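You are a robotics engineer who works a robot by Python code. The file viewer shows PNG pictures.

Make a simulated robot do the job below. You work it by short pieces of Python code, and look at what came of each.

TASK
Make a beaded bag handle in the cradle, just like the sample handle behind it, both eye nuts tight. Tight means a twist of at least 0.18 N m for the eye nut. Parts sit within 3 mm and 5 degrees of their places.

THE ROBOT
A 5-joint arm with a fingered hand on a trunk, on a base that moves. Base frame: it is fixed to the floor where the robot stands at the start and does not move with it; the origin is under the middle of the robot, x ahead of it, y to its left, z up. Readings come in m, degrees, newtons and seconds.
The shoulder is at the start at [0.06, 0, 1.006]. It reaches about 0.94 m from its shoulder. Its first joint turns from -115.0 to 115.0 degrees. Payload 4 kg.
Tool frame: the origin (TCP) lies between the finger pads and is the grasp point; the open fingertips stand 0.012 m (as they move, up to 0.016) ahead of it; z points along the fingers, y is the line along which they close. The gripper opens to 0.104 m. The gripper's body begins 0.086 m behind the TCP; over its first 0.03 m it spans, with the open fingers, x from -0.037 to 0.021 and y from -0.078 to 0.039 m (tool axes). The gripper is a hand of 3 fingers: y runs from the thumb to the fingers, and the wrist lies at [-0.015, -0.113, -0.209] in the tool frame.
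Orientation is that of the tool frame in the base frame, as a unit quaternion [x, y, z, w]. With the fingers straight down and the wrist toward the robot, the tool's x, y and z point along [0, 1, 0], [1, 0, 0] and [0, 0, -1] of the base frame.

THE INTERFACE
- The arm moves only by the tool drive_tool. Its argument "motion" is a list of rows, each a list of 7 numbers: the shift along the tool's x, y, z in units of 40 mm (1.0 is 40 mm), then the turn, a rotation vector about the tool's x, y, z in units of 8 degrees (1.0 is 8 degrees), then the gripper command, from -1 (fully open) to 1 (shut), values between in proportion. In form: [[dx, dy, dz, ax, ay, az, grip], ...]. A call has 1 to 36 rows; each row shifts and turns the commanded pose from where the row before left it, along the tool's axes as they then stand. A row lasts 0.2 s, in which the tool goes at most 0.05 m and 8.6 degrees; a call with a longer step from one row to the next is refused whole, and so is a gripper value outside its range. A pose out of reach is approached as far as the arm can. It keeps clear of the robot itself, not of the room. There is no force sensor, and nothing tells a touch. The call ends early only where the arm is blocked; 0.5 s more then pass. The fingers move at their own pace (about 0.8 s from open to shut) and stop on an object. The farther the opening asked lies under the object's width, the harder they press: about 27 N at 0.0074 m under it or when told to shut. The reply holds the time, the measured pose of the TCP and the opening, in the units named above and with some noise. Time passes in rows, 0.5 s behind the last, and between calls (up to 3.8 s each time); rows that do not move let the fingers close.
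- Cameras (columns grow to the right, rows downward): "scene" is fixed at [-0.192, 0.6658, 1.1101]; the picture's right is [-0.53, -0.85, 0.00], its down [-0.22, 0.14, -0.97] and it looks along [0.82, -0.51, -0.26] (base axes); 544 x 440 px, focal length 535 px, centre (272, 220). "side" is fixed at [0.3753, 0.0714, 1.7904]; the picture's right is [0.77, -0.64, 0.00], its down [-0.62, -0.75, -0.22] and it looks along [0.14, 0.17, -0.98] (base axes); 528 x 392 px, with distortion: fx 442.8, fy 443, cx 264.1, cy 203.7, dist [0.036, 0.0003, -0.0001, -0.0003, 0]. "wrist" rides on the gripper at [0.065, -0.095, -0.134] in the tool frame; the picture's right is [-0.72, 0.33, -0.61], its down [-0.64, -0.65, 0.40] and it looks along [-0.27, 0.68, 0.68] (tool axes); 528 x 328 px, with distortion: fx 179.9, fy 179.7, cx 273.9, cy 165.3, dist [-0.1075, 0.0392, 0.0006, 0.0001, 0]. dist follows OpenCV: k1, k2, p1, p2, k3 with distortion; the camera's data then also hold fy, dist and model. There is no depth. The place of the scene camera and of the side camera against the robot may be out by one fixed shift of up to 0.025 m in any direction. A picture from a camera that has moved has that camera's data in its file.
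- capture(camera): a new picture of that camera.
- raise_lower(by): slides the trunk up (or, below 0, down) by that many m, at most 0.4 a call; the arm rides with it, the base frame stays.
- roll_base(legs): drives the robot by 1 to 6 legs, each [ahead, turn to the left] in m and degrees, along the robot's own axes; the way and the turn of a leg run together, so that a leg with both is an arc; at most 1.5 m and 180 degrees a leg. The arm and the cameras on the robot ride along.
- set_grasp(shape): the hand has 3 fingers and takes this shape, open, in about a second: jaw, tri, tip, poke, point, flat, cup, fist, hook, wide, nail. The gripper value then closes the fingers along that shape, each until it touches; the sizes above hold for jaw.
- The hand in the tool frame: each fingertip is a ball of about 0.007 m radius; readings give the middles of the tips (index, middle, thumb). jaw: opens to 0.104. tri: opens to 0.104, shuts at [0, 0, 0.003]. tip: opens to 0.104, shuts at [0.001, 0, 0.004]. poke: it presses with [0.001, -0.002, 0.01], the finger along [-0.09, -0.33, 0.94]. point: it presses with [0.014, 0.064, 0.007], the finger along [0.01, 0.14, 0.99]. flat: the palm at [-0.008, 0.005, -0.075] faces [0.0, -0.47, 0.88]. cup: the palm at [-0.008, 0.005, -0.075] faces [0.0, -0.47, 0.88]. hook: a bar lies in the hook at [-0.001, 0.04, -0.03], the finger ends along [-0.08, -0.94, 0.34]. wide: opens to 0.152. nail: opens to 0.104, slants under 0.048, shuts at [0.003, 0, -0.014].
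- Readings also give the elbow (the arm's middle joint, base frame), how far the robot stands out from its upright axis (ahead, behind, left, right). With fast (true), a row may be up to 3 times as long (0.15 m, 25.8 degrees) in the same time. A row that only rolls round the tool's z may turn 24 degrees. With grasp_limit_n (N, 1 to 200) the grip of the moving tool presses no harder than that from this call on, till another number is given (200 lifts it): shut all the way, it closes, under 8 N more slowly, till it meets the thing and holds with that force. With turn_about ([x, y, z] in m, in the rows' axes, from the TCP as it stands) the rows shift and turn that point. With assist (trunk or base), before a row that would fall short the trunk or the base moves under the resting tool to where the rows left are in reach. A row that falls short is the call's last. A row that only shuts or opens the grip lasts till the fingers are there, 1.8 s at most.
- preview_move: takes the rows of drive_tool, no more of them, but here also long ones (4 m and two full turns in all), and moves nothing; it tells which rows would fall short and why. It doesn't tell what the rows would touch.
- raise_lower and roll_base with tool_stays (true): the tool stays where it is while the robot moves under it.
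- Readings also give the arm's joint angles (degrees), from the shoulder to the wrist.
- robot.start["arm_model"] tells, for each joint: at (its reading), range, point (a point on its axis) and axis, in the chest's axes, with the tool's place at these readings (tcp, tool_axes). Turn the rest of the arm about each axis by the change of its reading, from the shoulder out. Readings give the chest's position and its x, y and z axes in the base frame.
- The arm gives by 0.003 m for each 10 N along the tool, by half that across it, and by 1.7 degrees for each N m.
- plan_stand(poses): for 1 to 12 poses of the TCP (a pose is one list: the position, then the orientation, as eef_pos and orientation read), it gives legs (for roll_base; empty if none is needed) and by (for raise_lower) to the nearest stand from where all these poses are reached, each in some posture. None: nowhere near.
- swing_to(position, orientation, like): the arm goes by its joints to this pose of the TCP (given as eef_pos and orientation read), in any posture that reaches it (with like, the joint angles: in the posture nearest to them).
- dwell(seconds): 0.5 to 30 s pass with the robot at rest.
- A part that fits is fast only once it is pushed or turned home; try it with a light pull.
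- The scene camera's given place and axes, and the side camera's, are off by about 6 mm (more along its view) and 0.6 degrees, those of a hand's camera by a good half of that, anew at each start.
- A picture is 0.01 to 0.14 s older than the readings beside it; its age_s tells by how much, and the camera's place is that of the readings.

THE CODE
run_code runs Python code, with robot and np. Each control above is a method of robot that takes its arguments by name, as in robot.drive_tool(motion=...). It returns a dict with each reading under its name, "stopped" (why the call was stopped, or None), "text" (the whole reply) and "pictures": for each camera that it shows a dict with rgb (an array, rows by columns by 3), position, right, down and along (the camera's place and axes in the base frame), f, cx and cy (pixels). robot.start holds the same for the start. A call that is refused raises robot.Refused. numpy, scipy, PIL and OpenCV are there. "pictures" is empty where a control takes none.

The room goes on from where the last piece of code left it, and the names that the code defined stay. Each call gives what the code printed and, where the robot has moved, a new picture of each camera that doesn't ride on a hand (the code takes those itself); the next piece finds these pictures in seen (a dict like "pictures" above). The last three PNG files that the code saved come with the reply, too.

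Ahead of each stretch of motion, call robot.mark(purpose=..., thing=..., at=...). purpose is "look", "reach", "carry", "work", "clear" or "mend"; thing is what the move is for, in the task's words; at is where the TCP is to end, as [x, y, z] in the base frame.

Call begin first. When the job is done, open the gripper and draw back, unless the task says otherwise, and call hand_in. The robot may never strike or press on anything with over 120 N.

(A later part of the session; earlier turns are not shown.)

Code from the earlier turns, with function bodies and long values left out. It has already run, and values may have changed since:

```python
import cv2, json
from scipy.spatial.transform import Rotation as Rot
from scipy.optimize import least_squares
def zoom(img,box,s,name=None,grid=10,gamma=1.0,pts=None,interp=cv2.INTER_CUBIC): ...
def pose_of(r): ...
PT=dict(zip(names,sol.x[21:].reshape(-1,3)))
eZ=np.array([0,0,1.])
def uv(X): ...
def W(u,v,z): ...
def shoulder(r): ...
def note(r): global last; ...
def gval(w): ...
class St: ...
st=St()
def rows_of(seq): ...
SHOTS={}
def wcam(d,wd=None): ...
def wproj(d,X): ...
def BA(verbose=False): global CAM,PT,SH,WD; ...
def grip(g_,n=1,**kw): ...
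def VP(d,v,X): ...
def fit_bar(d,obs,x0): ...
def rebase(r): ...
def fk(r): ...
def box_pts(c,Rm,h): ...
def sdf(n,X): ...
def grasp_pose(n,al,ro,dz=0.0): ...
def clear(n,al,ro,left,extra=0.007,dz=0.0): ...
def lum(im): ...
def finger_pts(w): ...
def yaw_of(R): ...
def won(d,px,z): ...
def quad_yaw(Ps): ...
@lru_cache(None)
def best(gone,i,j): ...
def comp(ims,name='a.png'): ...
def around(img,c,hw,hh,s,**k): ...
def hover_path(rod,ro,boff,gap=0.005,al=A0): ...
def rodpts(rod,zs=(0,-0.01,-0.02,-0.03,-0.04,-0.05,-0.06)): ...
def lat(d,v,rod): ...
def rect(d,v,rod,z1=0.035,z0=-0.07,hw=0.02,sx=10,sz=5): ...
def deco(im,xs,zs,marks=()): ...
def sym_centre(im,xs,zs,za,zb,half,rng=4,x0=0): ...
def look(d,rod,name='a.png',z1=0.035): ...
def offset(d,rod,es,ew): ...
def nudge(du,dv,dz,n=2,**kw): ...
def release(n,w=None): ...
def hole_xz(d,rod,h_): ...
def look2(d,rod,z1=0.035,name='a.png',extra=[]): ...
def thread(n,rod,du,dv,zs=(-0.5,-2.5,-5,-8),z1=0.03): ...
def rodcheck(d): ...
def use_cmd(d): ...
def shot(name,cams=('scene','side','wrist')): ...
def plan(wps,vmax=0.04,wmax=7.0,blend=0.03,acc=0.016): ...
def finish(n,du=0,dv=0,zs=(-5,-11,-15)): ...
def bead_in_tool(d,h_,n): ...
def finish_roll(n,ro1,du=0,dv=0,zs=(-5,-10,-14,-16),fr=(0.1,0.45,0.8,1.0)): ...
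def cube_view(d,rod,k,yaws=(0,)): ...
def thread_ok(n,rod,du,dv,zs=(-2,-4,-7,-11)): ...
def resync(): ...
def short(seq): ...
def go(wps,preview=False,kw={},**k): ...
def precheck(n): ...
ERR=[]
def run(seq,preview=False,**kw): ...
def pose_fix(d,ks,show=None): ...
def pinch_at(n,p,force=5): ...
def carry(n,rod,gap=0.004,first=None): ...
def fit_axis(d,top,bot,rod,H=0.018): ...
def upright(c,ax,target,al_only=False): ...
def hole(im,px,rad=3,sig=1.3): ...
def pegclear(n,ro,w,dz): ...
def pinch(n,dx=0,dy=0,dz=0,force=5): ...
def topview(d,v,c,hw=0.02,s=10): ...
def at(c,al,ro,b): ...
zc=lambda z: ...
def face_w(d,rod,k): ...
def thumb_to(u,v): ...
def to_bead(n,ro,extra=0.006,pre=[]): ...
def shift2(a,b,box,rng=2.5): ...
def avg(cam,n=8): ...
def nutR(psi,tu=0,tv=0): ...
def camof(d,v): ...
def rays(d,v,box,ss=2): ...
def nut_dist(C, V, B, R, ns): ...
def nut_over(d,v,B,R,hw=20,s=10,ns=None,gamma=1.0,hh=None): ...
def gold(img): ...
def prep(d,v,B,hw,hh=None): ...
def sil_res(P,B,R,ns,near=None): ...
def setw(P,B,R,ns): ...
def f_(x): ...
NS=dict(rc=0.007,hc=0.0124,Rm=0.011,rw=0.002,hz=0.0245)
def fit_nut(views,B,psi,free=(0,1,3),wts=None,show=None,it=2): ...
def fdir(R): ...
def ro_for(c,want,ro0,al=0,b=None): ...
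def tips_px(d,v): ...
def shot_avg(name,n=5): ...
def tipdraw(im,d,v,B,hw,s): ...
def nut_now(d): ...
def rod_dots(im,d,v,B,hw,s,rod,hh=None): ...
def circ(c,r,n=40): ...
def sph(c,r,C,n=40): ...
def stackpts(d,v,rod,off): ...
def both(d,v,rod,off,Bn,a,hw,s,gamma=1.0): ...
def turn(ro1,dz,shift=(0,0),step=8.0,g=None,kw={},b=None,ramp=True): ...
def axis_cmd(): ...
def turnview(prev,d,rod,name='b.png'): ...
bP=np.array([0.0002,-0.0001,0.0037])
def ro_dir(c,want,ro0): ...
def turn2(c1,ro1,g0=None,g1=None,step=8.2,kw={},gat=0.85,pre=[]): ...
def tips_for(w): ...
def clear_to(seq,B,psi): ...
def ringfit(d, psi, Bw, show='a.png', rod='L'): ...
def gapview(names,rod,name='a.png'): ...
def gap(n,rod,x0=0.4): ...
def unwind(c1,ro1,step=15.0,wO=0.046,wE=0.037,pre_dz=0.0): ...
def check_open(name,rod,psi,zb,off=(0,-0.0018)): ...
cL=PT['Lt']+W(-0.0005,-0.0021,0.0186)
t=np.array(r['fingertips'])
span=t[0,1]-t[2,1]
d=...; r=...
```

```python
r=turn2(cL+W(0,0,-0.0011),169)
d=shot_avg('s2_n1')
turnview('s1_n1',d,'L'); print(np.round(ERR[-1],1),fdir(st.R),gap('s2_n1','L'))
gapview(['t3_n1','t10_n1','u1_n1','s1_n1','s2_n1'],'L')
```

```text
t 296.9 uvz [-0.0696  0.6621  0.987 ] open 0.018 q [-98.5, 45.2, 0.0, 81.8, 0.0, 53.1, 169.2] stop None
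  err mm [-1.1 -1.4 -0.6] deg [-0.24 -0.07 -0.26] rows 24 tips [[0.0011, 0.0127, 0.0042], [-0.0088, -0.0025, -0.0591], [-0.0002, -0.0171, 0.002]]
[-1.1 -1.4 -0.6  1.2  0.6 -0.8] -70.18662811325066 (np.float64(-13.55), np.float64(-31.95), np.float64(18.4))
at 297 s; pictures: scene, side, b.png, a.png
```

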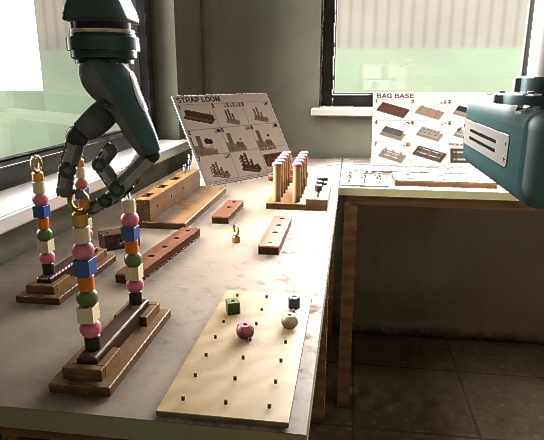

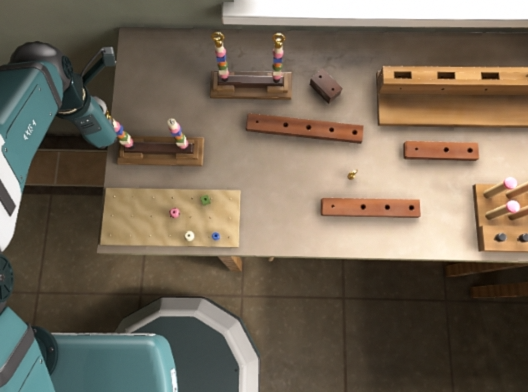

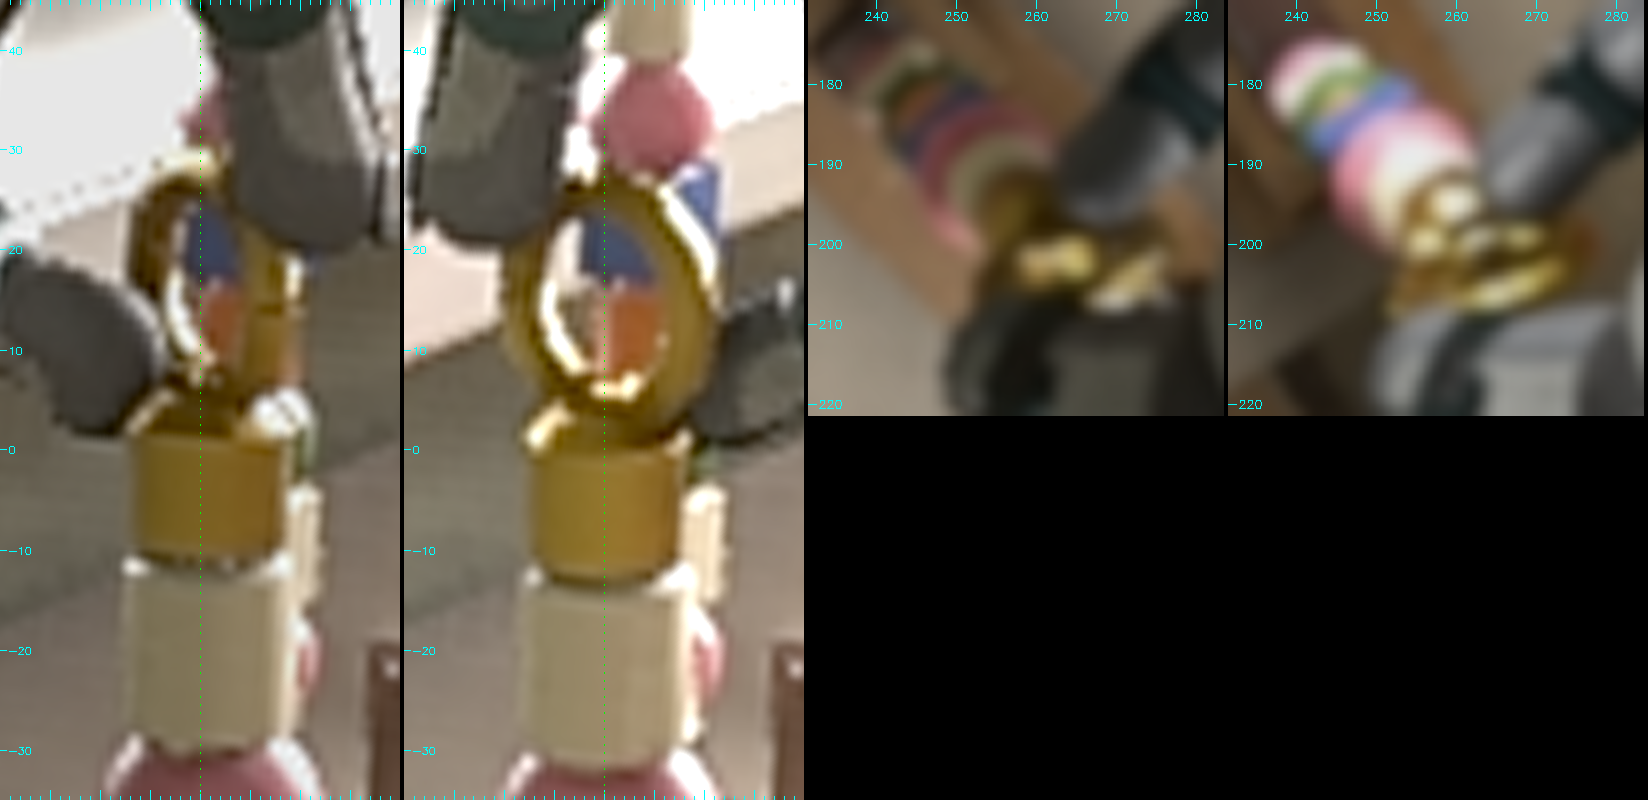

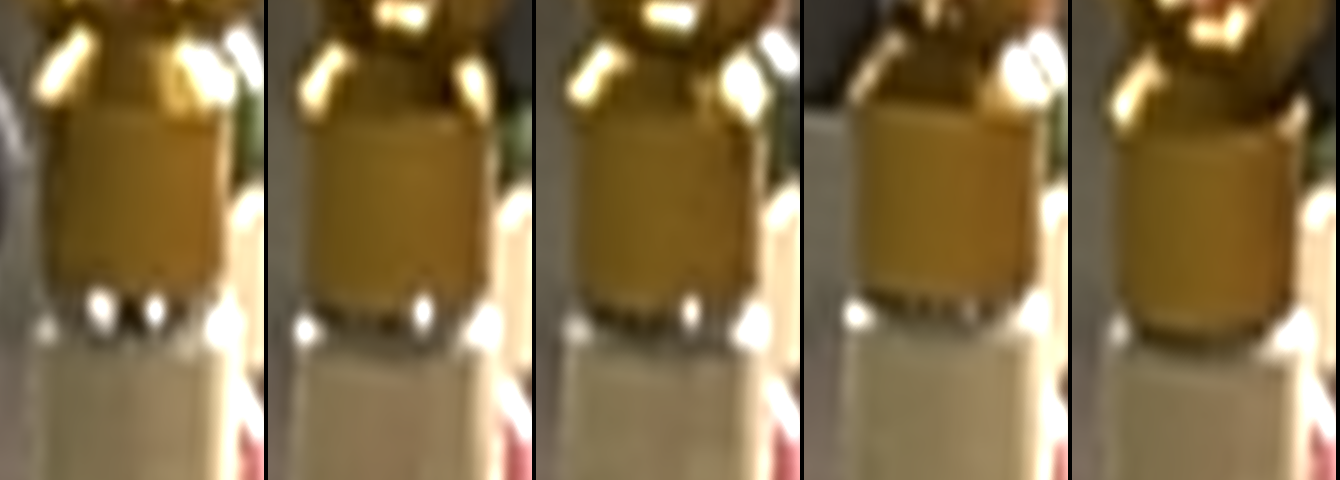

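```python
cL=PT['Lt']+W(-0.0005,-0.0022,0.0175)
robot.mark(purpose='work',thing='eye nut',at=list(map(float,at(cL,0,-171,bP))))
r=unwind(cL,-171)
d,Bf,psi=check_open('u2_n1','L',82,-0.0106)
```

```text
t 303.6 uvz [-0.0699  0.6652  0.9862] open 0.0369 q [-99.8, 46.0, 0.0, 80.4, 0.0, 53.5, -171.1] stop None
  err mm [-0.6  1.8 -1.4] deg [ 0.06 -0.01  0.05] rows 27 tips [[0.0005, 0.0244, 0.0031], [-0.0087, -0.0037, -0.0481], [0.0003, -0.0255, 0.0035]]
nut [-0.0693  0.6647  0.9571] yaw,tilt [76.2  0.   0. ] mse 0.304
lead 14.9 ring centre in tool [0.  2.5 5.6] axis [ -0.7  -3.1 -10.1] gap (np.float64(-13.65), np.float64(-31.75), np.float64(18.1))
at 304 s; pictures: scene, side, a.png
```

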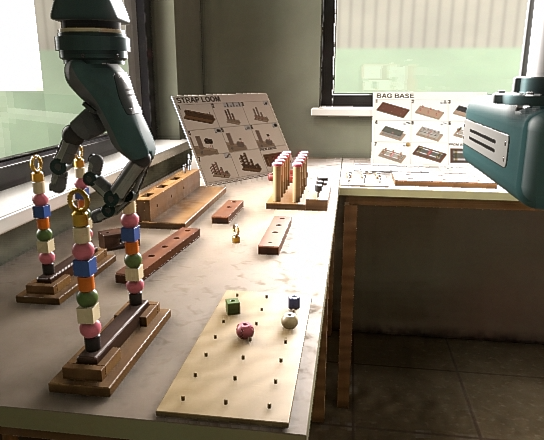

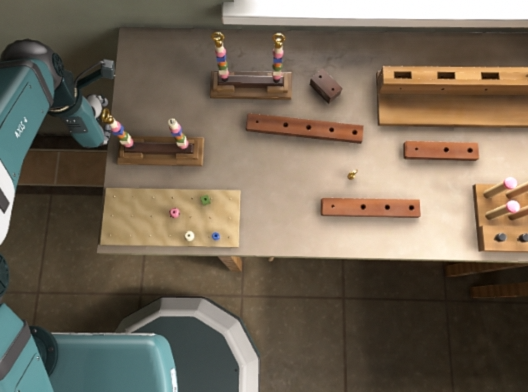

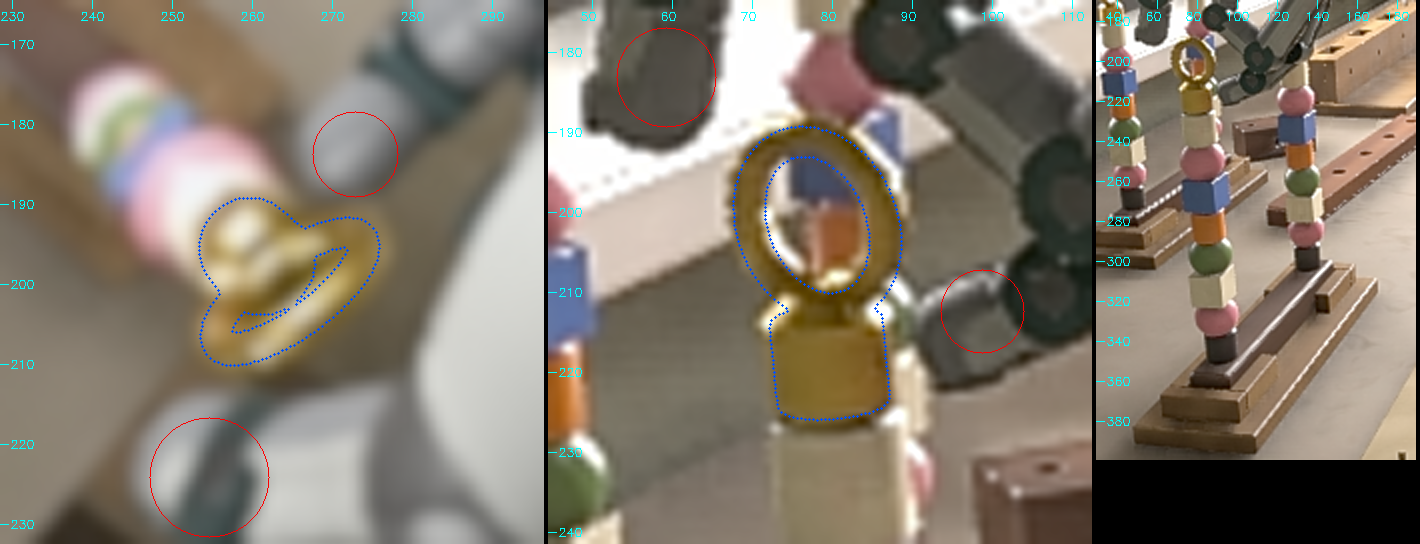

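```python
cL=PT['Lt']+W(-0.0006,-0.0027,0.0182)
r=run([(at(cL,0,st.ro,bP),0,st.ro,st.g)])
r=grip(1,grasp_limit_n=12)
d=shot_avg('g2_n1')
def tq(r=None):
    r=r or last; pm,Rm=pose_of(r); t=np.array(r['fingertips'])
    ye=np.degrees(Rot.from_matrix(Rm@st.R.T).as_rotvec())[2]
    print('  yaw lag %.2f  q5 lag %.2f  span %.1f  tips x %.1f %.1f  fingers dir %.1f'%(ye,st.ro-r['joint angles'][6],(t[0,1]-t[2,1])*1000,t[0,0]*1000,t[2,0]*1000,fdir(st.R))); return ye
tq()
r=turn2(cL+W(0,0.0003,-0.0002),st.ro+60); tq()
d=shot_avg('s3_n1')
turnview('g2_n1',d,'L'); print(gap('s3_n1','L'))
```

```text
t 304.0 uvz [-0.0699  0.663   0.9869] open 0.0383 q [-99.8, 45.8, 0.0, 80.6, 0.0, 53.4, -171.0] stop None
  err mm [-0.5  0.1 -1.4] deg [ 0.06 -0.01  0.03] rows 1 tips [[0.0001, 0.0264, 0.0036], [-0.0087, -0.0037, -0.0481], [-0.0009, -0.026, 0.0032]]
t 305.7 uvz [-0.0697  0.6628  0.9868] open 0.0193 q [-99.8, 45.9, 0.0, 80.5, 0.0, 53.6, -171.1] stop None
  err mm [-0.3 -0.  -1.5] tips [[0.0002, 0.0174, 0.0043], [-0.0079, -0.0029, -0.0543], [-0.0009, -0.0178, 0.0033]]
  yaw lag -0.08  q5 lag 0.10  span 35.2  tips x 0.2 -0.9  fingers dir -88.9
t 308.2 uvz [-0.0713  0.6648  0.9859] open 0.0194 q [-101.6, 51.7, 0.0, 69.6, 0.0, 58.7, -111.0] stop None
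  err mm [ 0.   0.4 -2.2] deg [-0.02 -0.05 -0.15] rows 10 tips [[0.0002, 0.0174, 0.0043], [-0.0071, -0.0016, -0.0588], [0.0007, -0.0162, 0.0039]]
  yaw lag -0.15  q5 lag -0.00  span 33.6  tips x 0.2 0.7  fingers dir -147.1
(np.float64(-12.35), np.float64(-31.55), np.float64(19.2))
at 308 s; pictures: scene, side, b.png
```

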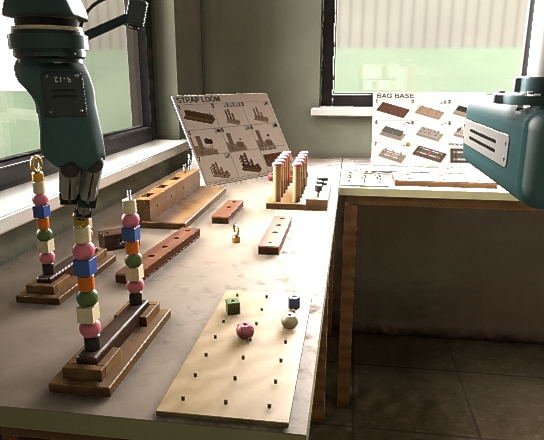

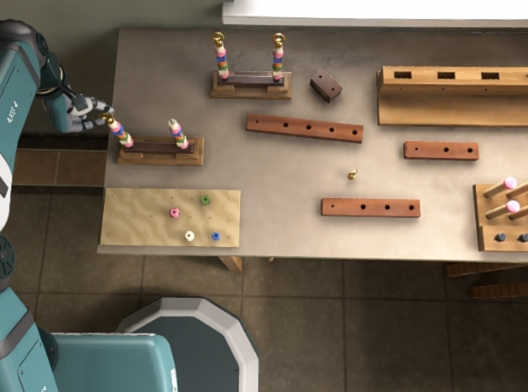

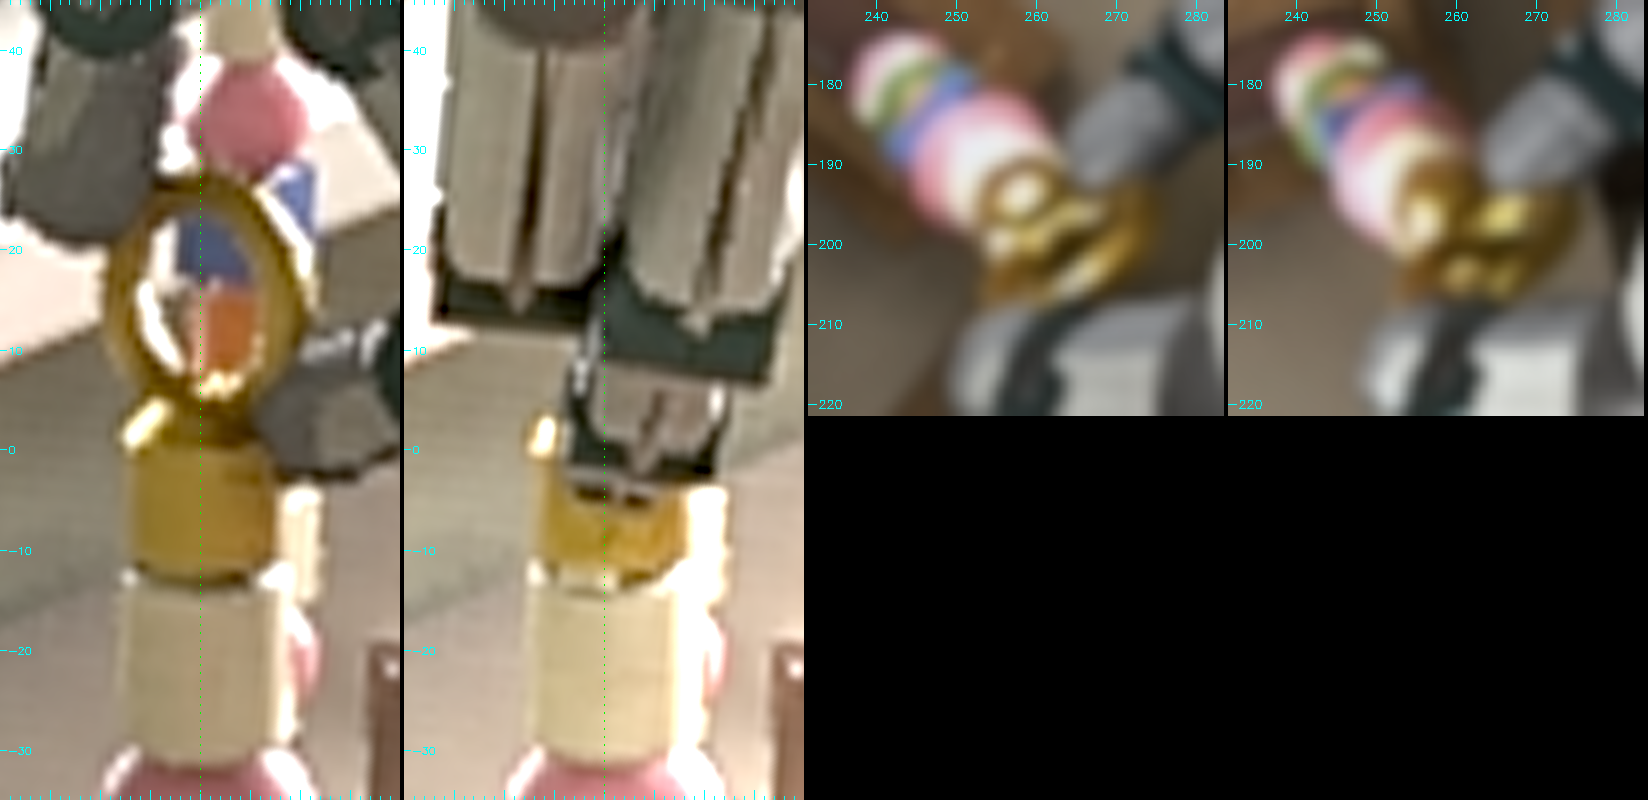

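```python
def step(dro,name,rod='L',dc=(0,0,0)):
    prev=list(SHOTS)[-1]; c=st.p+st.R@bP+W(*dc)/1000
    r=turn2(c,st.ro+dro); ye=tq(); d=shot_avg(name); return prev,d,ye
def strip(names,rod,name='b.png'):
    top=[np.clip(rect(SHOTS[n],'scene',rod,z1=0.035,z0=-0.02,hw=0.02,sx=8,sz=8)[0],0,255).astype(np.uint8) for n in names]
    bot=[around(SHOTS[n]['wrist'],(262,198),20,20,8,gamma=0.7) for n in names]
    comp([np.vstack([a,b]) for a,b in zip(top,bot)],name)
prev,d,ye=step(32,'s4_n1')
strip(['g2_n1','s3_n1','s4_n1'],'L')
```

```text
t 309.9 uvz [-0.071   0.6662  0.9874] open 0.0199 q [-101.0, 55.7, 0.0, 62.0, 0.0, 62.2, -79.0] stop None
  err mm [ 0.5  0.6 -0.7] deg [ 0.1  -0.16 -0.05] rows 6 tips [[0.0002, 0.0174, 0.0043], [-0.0071, -0.0016, -0.0588], [-0.0009, -0.0173, 0.0032]]
  yaw lag -0.05  q5 lag -0.00  span 34.7  tips x 0.2 -0.9  fingers dir -179.7
at 310 s; pictures: scene, side, b.png
```

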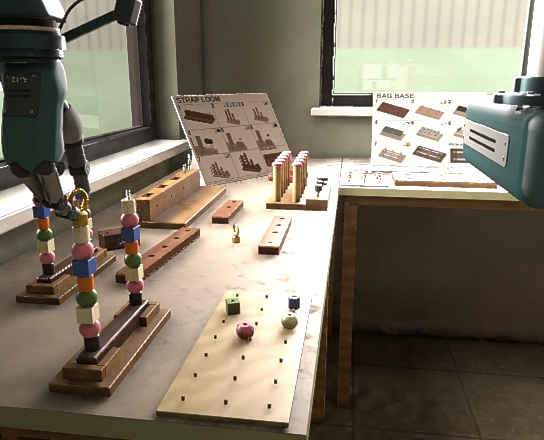

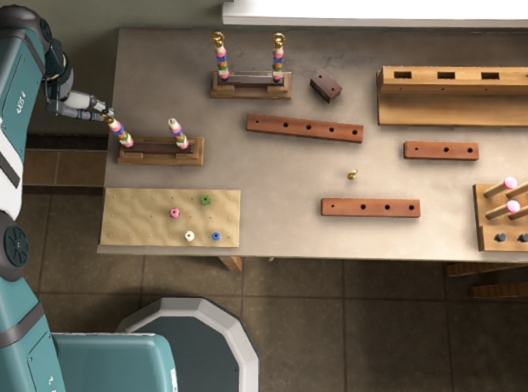

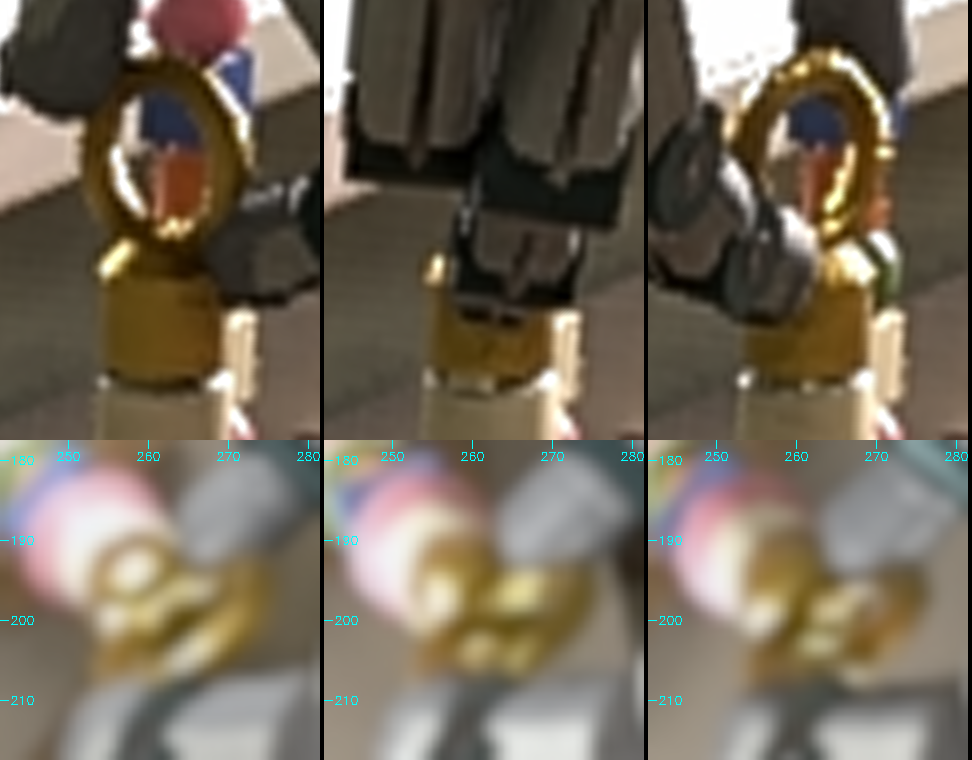

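```python
prev,d,ye=step(32,'s5_n1')
strip(['s3_n1','s4_n1','s5_n1'],'L')
```

```text
t 311.4 uvz [-0.0723  0.6664  0.9865] open 0.0199 q [-99.5, 59.1, 0.0, 55.4, 0.0, 65.5, -46.9] stop None
  err mm [-1.2 -0.5 -1.6] deg [-0.05  0.08 -0.05] rows 6 tips [[0.0002, 0.0174, 0.0043], [-0.0071, -0.0016, -0.0588], [0.0, -0.0169, 0.0028]]
  yaw lag -0.05  q5 lag -0.10  span 34.3  tips x 0.2 0.0  fingers dir 146.7
at 311 s; pictures: scene, side, b.png
```

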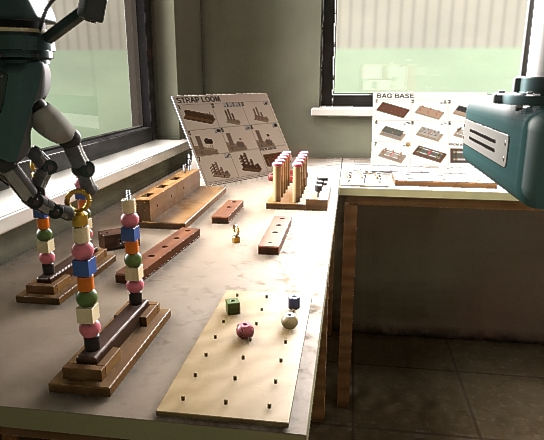

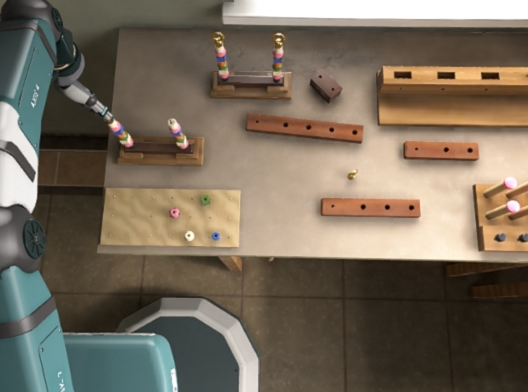

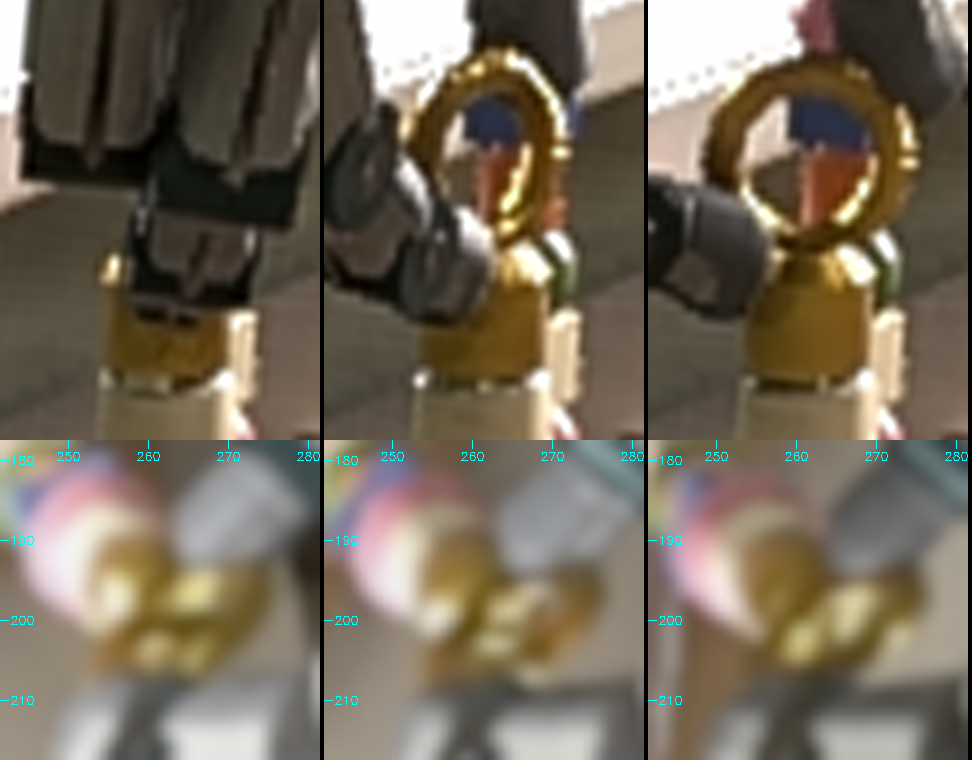

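```python
prev,d,ye=step(32,'s6_n1')
strip(['s4_n1','s5_n1','s6_n1'],'L')
```

```text
t 312.9 uvz [-0.0718  0.6689  0.987 ] open 0.0198 q [-97.3, 60.1, 0.0, 53.6, 0.0, 66.2, -15.1] stop None
  err mm [-1.9  1.3 -1.1] deg [0.19 0.01 0.12] rows 6 tips [[0.0, 0.0162, 0.0044], [-0.0071, -0.0016, -0.0588], [0.0013, -0.0168, 0.0027]]
  yaw lag 0.12  q5 lag 0.10  span 33.0  tips x 0.0 1.3  fingers dir 112.6
at 313 s; pictures: scene, side, b.png
```

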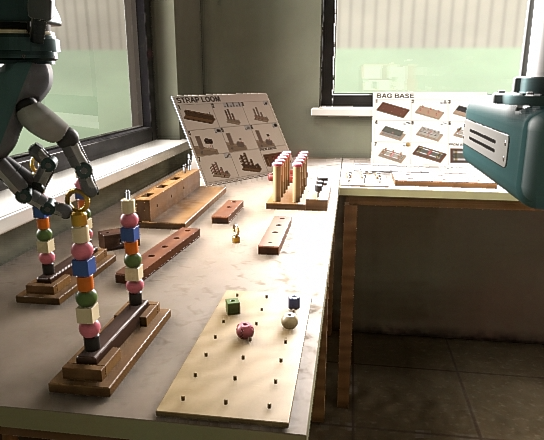

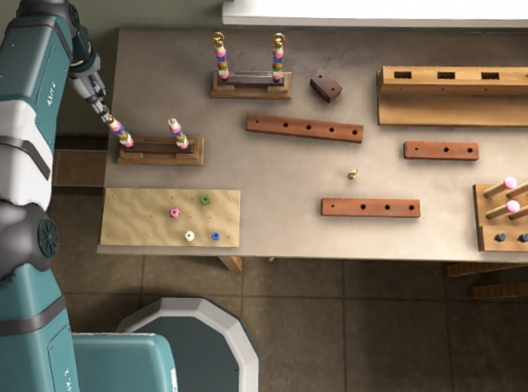

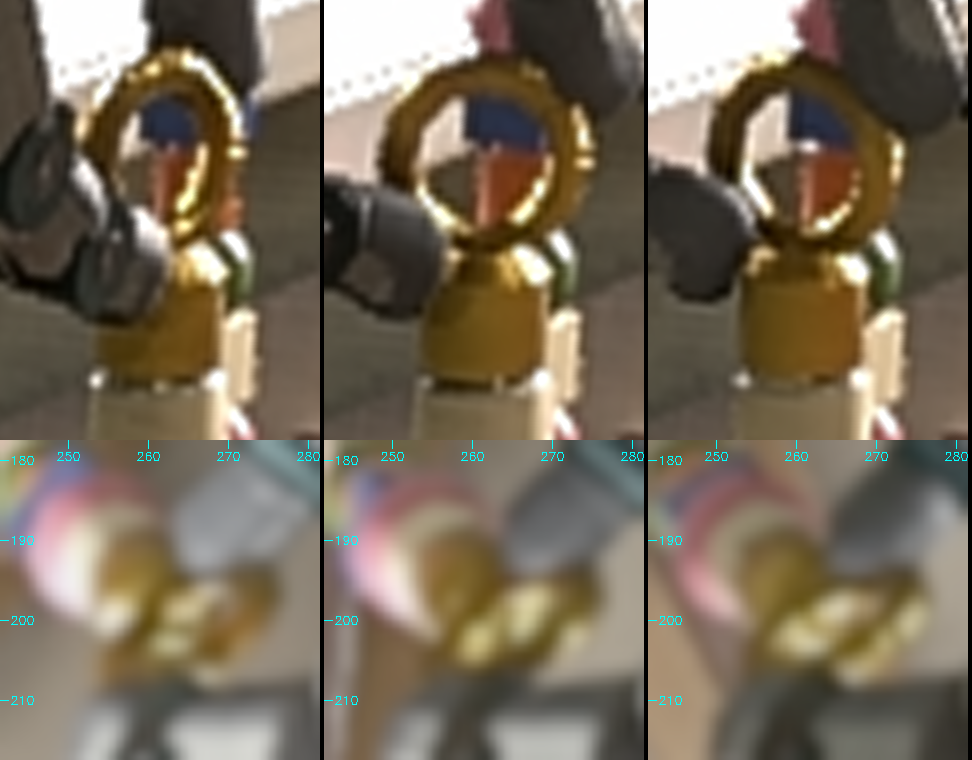

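```python
prev,d,ye=step(18,'s7_n1')
strip(['s5_n1','s6_n1','s7_n1'],'L')
```

```text
t 314.0 uvz [-0.0717  0.6688  0.9869] open 0.0198 q [-96.3, 59.0, 0.0, 55.7, 0.0, 65.0, 2.8] stop None
  err mm [-2.5  1.  -1.2] deg [0.25 0.02 0.32] rows 4 tips [[0.0, 0.0162, 0.0044], [-0.0071, -0.0016, -0.0588], [0.0013, -0.0168, 0.0027]]
  yaw lag 0.32  q5 lag 0.20  span 33.0  tips x 0.0 1.3  fingers dir 93.5
at 314 s; pictures: scene, side, b.png
```

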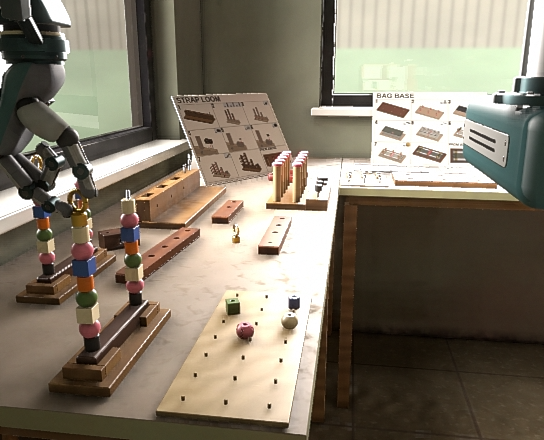

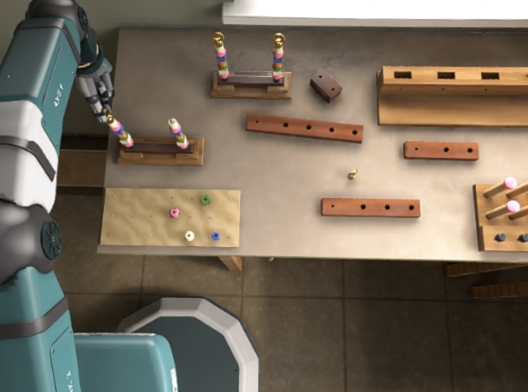

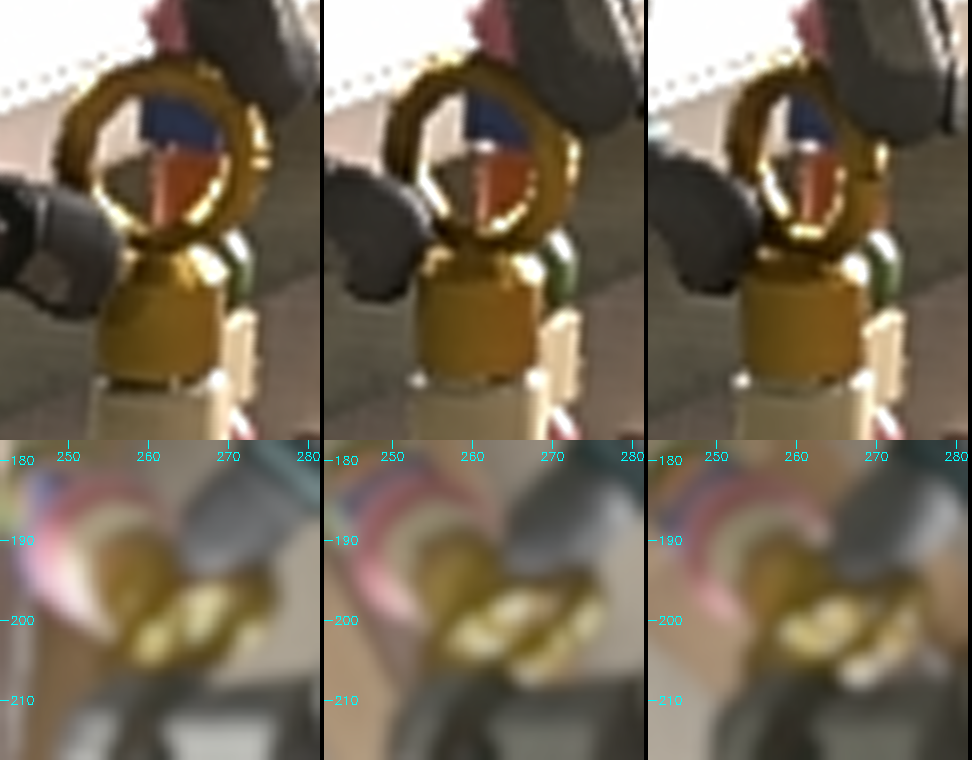

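```python
U0,V0,RES=-0.13,0.42,0.001
uu,vv=np.meshgrid(U0+np.arange(620)*RES,V0+np.arange(540)[::-1]*RES)
GX=uu[...,None]*W(1,0,0)+vv[...,None]*W(0,1,0)+eZ*0.787
HANDM=np.zeros((328,528),np.uint8)
cv2.fillPoly(HANDM,[np.array([(228,165),(270,150),(318,112),(400,122),(528,135),(528,328),(400,328),(395,240),(330,250),(240,245),(228,200)])],1)
def plane(d):
    R,C=wcam(d); X=GX.reshape(-1,3); zc=(X-C)@R[:,2]; cosv=zc/np.linalg.norm(X-C,axis=1)
    m=wproj(d,X).reshape(*uu.shape,2).astype(np.float32)
    g_=np.log(d['wrist'].astype(np.float32).mean(-1)+8)
    im=cv2.remap(g_,m[...,0],m[...,1],cv2.INTER_CUBIC)
    ok=(cv2.remap(1-HANDM,m[...,0],m[...,1],cv2.INTER_NEAREST)>0)&(cosv.reshape(uu.shape)>0.52)
    # leave out the tall things (seen from this camera)
    for u_,v_ in ((-0.0686,0.667),(0.0548,0.667),(0.137,0.843),(0.261,0.843)):
        a=np.array([u_,v_]); c=uv(C); b=c[:2]+(a-c[:2])*(c[2]-0.787)/max(c[2]-1.0,0.05)
        mk=np.zeros(uu.shape,np.uint8); f=lambda q:(int((q[0]-U0)/RES),int(539-(q[1]-V0)/RES))
        cv2.line(mk,f(a),f(b),1,50); ok&=mk==0
    return im-cv2.GaussianBlur(im,(0,0),8),cv2.erode(ok.astype(np.uint8),np.ones((15,15),np.uint8))>0
def yawdiff(n1,n0,show=False):
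    # CCW lag of the hand in shot n1 against shot n0 (deg)
    a,ma=plane(SHOTS[n0]); b,mb=plane(SHOTS[n1]); m=ma&mb
    a=cv2.GaussianBlur(a,(0,0),1.5); b=cv2.GaussianBlur(b,(0,0),1.5)
    ys,xs=np.nonzero(m); ys=ys[::2]; xs=xs[::2]; from scipy.ndimage import map_coordinates
    cx,cy=xs.mean(),ys.mean()
    def f_(x):
        th=np.radians(x[0]-1); s_=1+(x[3]-1)*0.01; dx=xs-cx; dy=ys-cy
        X=cx+s_*(np.cos(th)*dx-np.sin(th)*dy)+x[1]-1; Y=cy+s_*(np.sin(th)*dx+np.cos(th)*dy)+x[2]-1
        return map_coordinates(b,[Y,X],order=1)-a[ys,xs]
    s=least_squares(f_,np.ones(4),diff_step=0.03,loss='soft_l1',f_scale=0.03,max_nfev=30); x=s.x-1
    if show: comp([np.clip(128+300*i*m,0,255).astype(np.uint8)[...,None].repeat(3,2) for i in(a,b)],'a.png')
    return np.round([x[0],x[1],-x[2],x[3]],2),int(m.sum())
for a_,b_ in (('s7_n1','s1_n1'),('s6_n1','s1_n1'),('t2_n1','s1_n1'),('t8_n1','s1_n1'),('t7_n1','t8_n1'),('s5_n1','t3_n1'),('t4_n1','t3_n1'),('s4_n1','t1_n1'),('g2_n1','g1_n1'),('u2_n1','u1_n1'),('s2_n1','t10_n1'),('s7_n1','s6_n1'),('s6_n1','s5_n1')):
    print(a_,b_,yawdiff(a_,b_,show=(a_,b_)==('s7_n1','s1_n1')))
```

```text
s7_n1 s1_n1 (array([ 0.,  0., -0.,  0.]), 134039)
s6_n1 s1_n1 (array([ 0.,  0., -0.,  0.]), 99319)
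t2_n1 s1_n1 (array([ 0.35, -2.39,  0.1 , -0.32]), 112219)
t8_n1 s1_n1 (array([ 0.,  0., -0.,  0.]), 94410)
t7_n1 t8_n1 (array([ 0.,  0., -0.,  0.]), 143746)
s5_n1 t3_n1 (array([-0., -0.,  0., -0.]), 106244)
t4_n1 t3_n1 (array([ 0.,  0., -0.,  0.]), 117759)
s4_n1 t1_n1 (array([ 0.,  0., -0.,  0.]), 131912)
g2_n1 g1_n1 (array([ 0.2 ,  0.26, -0.52,  0.03]), 167470)
u2_n1 u1_n1 (array([ 0.02, -0.25, -0.02, -0.02]), 167269)
s2_n1 t10_n1 (array([ 0.,  0., -0.,  0.]), 158035)
s7_n1 s6_n1 (array([ 0.,  0., -0.,  0.]), 91651)
s6_n1 s5_n1 (array([ 0.,  0., -0.,  0.]), 77562)
at 314 s; pictures: a.png
```

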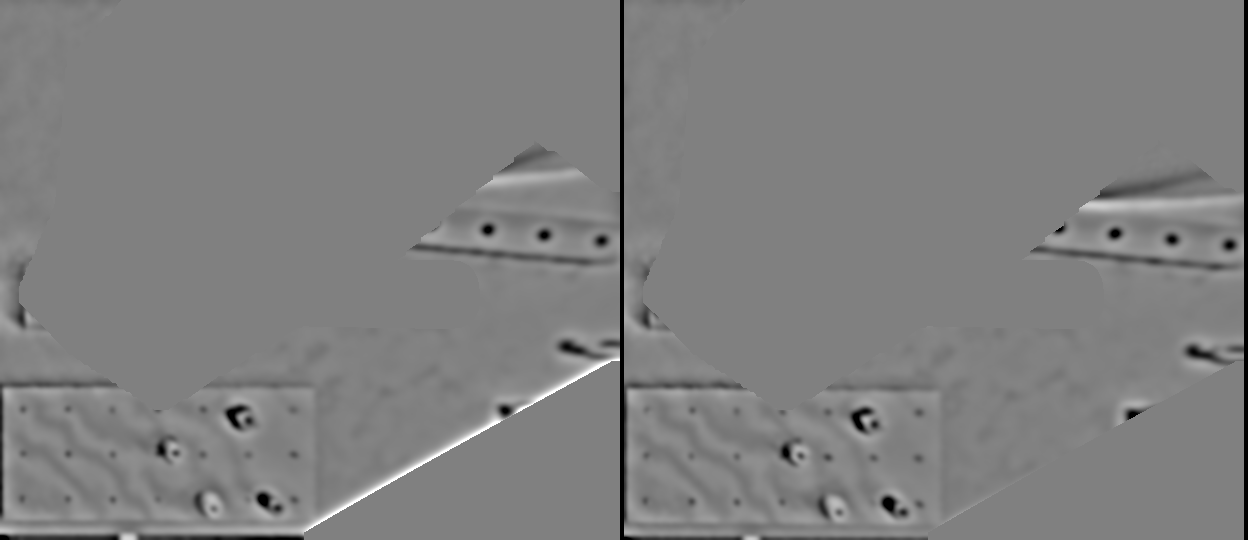

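```python
cv2.fillPoly(HANDM,[np.array([(0,0),(528,0),(528,6),(6,6),(6,322),(528,322),(528,328),(0,328)])],1)
U0,V0=-0.16,0.38
uu,vv=np.meshgrid(U0+np.arange(620)*RES,V0+np.arange(540)[::-1]*RES)
GX=uu[...,None]*W(1,0,0)+vv[...,None]*W(0,1,0)+eZ*0.787
def plane(d):
    R,C=wcam(d); X=GX.reshape(-1,3); cosv=((X-C)@R[:,2])/np.linalg.norm(X-C,axis=1)
    m=wproj(d,X).reshape(*uu.shape,2).astype(np.float32)
    g_=np.log(d['wrist'].astype(np.float32).mean(-1)+8)
    im=cv2.remap(g_,m[...,0],m[...,1],cv2.INTER_CUBIC,borderMode=cv2.BORDER_REPLICATE)
    ok=(cv2.remap(1-HANDM,m[...,0],m[...,1],cv2.INTER_NEAREST)>0)&(cosv.reshape(uu.shape)>0.55)
    for u_,v_ in ((-0.0686,0.667),(0.0548,0.667),(0.137,0.843),(0.261,0.843)):
        a=np.array([u_,v_]); c=uv(C); b=c[:2]+(a-c[:2])*(c[2]-0.787)/max(c[2]-1.0,0.05)
        mk=np.zeros(uu.shape,np.uint8); f=lambda q:(int((q[0]-U0)/RES),int(539-(q[1]-V0)/RES))
        cv2.line(mk,f(a),f(b),1,36); ok&=mk==0
    return np.clip(128+350*(im-cv2.GaussianBlur(im,(0,0),7)),0,255).astype(np.uint8),cv2.erode(ok.astype(np.uint8),np.ones((23,23),np.uint8))>0
def yawdiff(n1,n0,show=False):
    a,ma=plane(SHOTS[n0]); b,mb=plane(SHOTS[n1]); m=(ma&mb&(vv>0.425)&(uu>-0.14)).astype(np.uint8)
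    P=cv2.goodFeaturesToTrack(a,150,0.01,14,mask=m,blockSize=9)
    Q,ok,_=cv2.calcOpticalFlowPyrLK(a,b,P,None,winSize=(21,21),maxLevel=1,criteria=(3,50,0.001)); P=P[ok[:,0]>0,0];Q=Q[ok[:,0]>0,0]
    T=lambda A:np.c_[U0+A[:,0]*RES,V0+(539-A[:,1])*RES,0*A[:,0]+0.787]
    X=T(P); Y=T(Q); C=uv(wcam(SHOTS[n1])[1])
    def f_(x):   # true camera = commanded one turned by x[:3] and shifted by x[3:]
        D=(Y-C)@Rot.from_rotvec(np.radians(x[:3])).as_matrix().T; C2=C+x[3:]/1000; Z_=C2+D*((0.787-C2[2])/D[:,2])[:,None]
        return np.r_[((Z_-X)[:,:2]*1000).ravel(),x[:2]/0.3,x[3:]/2]
    s=least_squares(f_,np.zeros(6),loss='soft_l1',f_scale=0.3)
    if show:
        im=b[...,None].repeat(3,2).copy()
        for q in Q: cv2.circle(im,tuple(map(int,q)),3,(255,0,0),1)
        comp([im],'a.png')
    return 'yaw %.2f tilt %s shift %s n %d med %.2f'%(s.x[2],np.round(s.x[:2],2),np.round(s.x[3:],1),len(P),np.median(np.abs(s.fun)))
for a_,b_ in (('s7_n1','s1_n1'),('s6_n1','s1_n1'),('t2_n1','s1_n1'),('t8_n1','s1_n1'),('t7_n1','t8_n1'),('s5_n1','t3_n1'),('t4_n1','t3_n1'),('s4_n1','t1_n1'),('g2_n1','g1_n1'),('u2_n1','u1_n1'),('s2_n1','t10_n1'),('s7_n1','s6_n1'),('s6_n1','s5_n1')):
    print(a_,b_,yawdiff(a_,b_,show=(a_,b_)==('s7_n1','s1_n1')))
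```

```text
s7_n1 s1_n1 yaw 0.49 tilt [ 0.25 -0.02] shift [-0.9 -1.7 -1.9] n 38 med 0.24
s6_n1 s1_n1 yaw 0.20 tilt [-0.09  0.1 ] shift [ 0.8  1.2 -1.3] n 36 med 0.28
t2_n1 s1_n1 yaw 0.41 tilt [-0.27 -0.11] shift [ 0.4 -0.1 -0.6] n 37 med 0.32
t8_n1 s1_n1 yaw 0.15 tilt [ 0.06 -0.14] shift [-0.8 -0.4 -0.3] n 32 med 0.30
t7_n1 t8_n1 yaw 0.11 tilt [-0.39  0.01] shift [ 0.3  0.6 -0. ] n 58 med 0.35
s5_n1 t3_n1 yaw 0.12 tilt [0.01 0.03] shift [-0.1 -1.9 -1.7] n 66 med 0.34
t4_n1 t3_n1 yaw -0.12 tilt [0.03 0.01] shift [-0.3 -0.1  0.3] n 68 med 0.19
s4_n1 t1_n1 yaw 0.07 tilt [ 0.26 -0.  ] shift [ 0.1 -1.2 -0.9] n 53 med 0.28
g2_n1 g1_n1 yaw 0.12 tilt [0.06 0.1 ] shift [ 0.   0.9 -0.5] n 52 med 0.33
u2_n1 u1_n1 yaw 0.23 tilt [0.03 0.04] shift [-0.3  0.6 -1. ] n 57 med 0.33
s2_n1 t10_n1 yaw -0.26 tilt [0.12 0.05] shift [ 0.4 -0.1 -0.1] n 59 med 0.34
s7_n1 s6_n1 yaw 0.18 tilt [ 0.42 -0.03] shift [-0.8 -2.6  0.2] n 50 med 0.40
s6_n1 s5_n1 yaw 0.32 tilt [ 0.25 -0.05] shift [ 0.2 -0.4 -1.7] n 45 med 0.37
at 314 s; pictures: a.png
```

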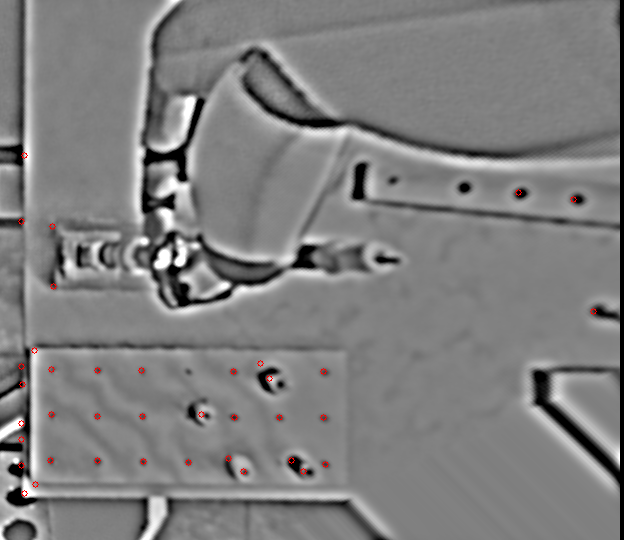

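```python
prev,d,ye=step(12,'s8_n1')
strip(['s6_n1','s7_n1','s8_n1'],'L')
for b_ in('s1_n1','t2_n1','t8_n1','t7_n1'): print(b_,yawdiff('s8_n1',b_))
comp([zoom(SHOTS[n]['scene'],(30,170,190,400),3,grid=20,gamma=0.7) for n in('u2_n1','s7_n1','s8_n1')],'a.png')
```

```text
t 315.3 uvz [-0.0711  0.6689  0.9871] open 0.0211 q [-95.6, 58.1, 0.0, 57.4, 0.0, 64.3, 15.1] stop None
  err mm [-2.5  1.2 -1. ] deg [ 0.31  0.03 -0.15] rows 4 tips [[0.001, 0.0152, 0.0028], [-0.0079, -0.0014, -0.0575], [0.001, -0.0169, 0.001]]
  yaw lag -0.15  q5 lag -0.10  span 32.1  tips x 1.0 1.0  fingers dir 80.8
s1_n1 yaw 0.10 tilt [ 0.06 -0.02] shift [-0.6 -0.3 -1.8] n 33 med 0.32
t2_n1 yaw -0.25 tilt [0.29 0.03] shift [-1.6  0.1 -1.3] n 37 med 0.21
t8_n1 yaw -0.27 tilt [0.34 0.16] shift [ 0.8 -0.5  1.2] n 57 med 0.41
t7_n1 yaw -0.33 tilt [0.38 0.15] shift [ 0.3  1.1 -0.2] n 58 med 0.36
at 315 s; pictures: scene, side, b.png, a.png
```

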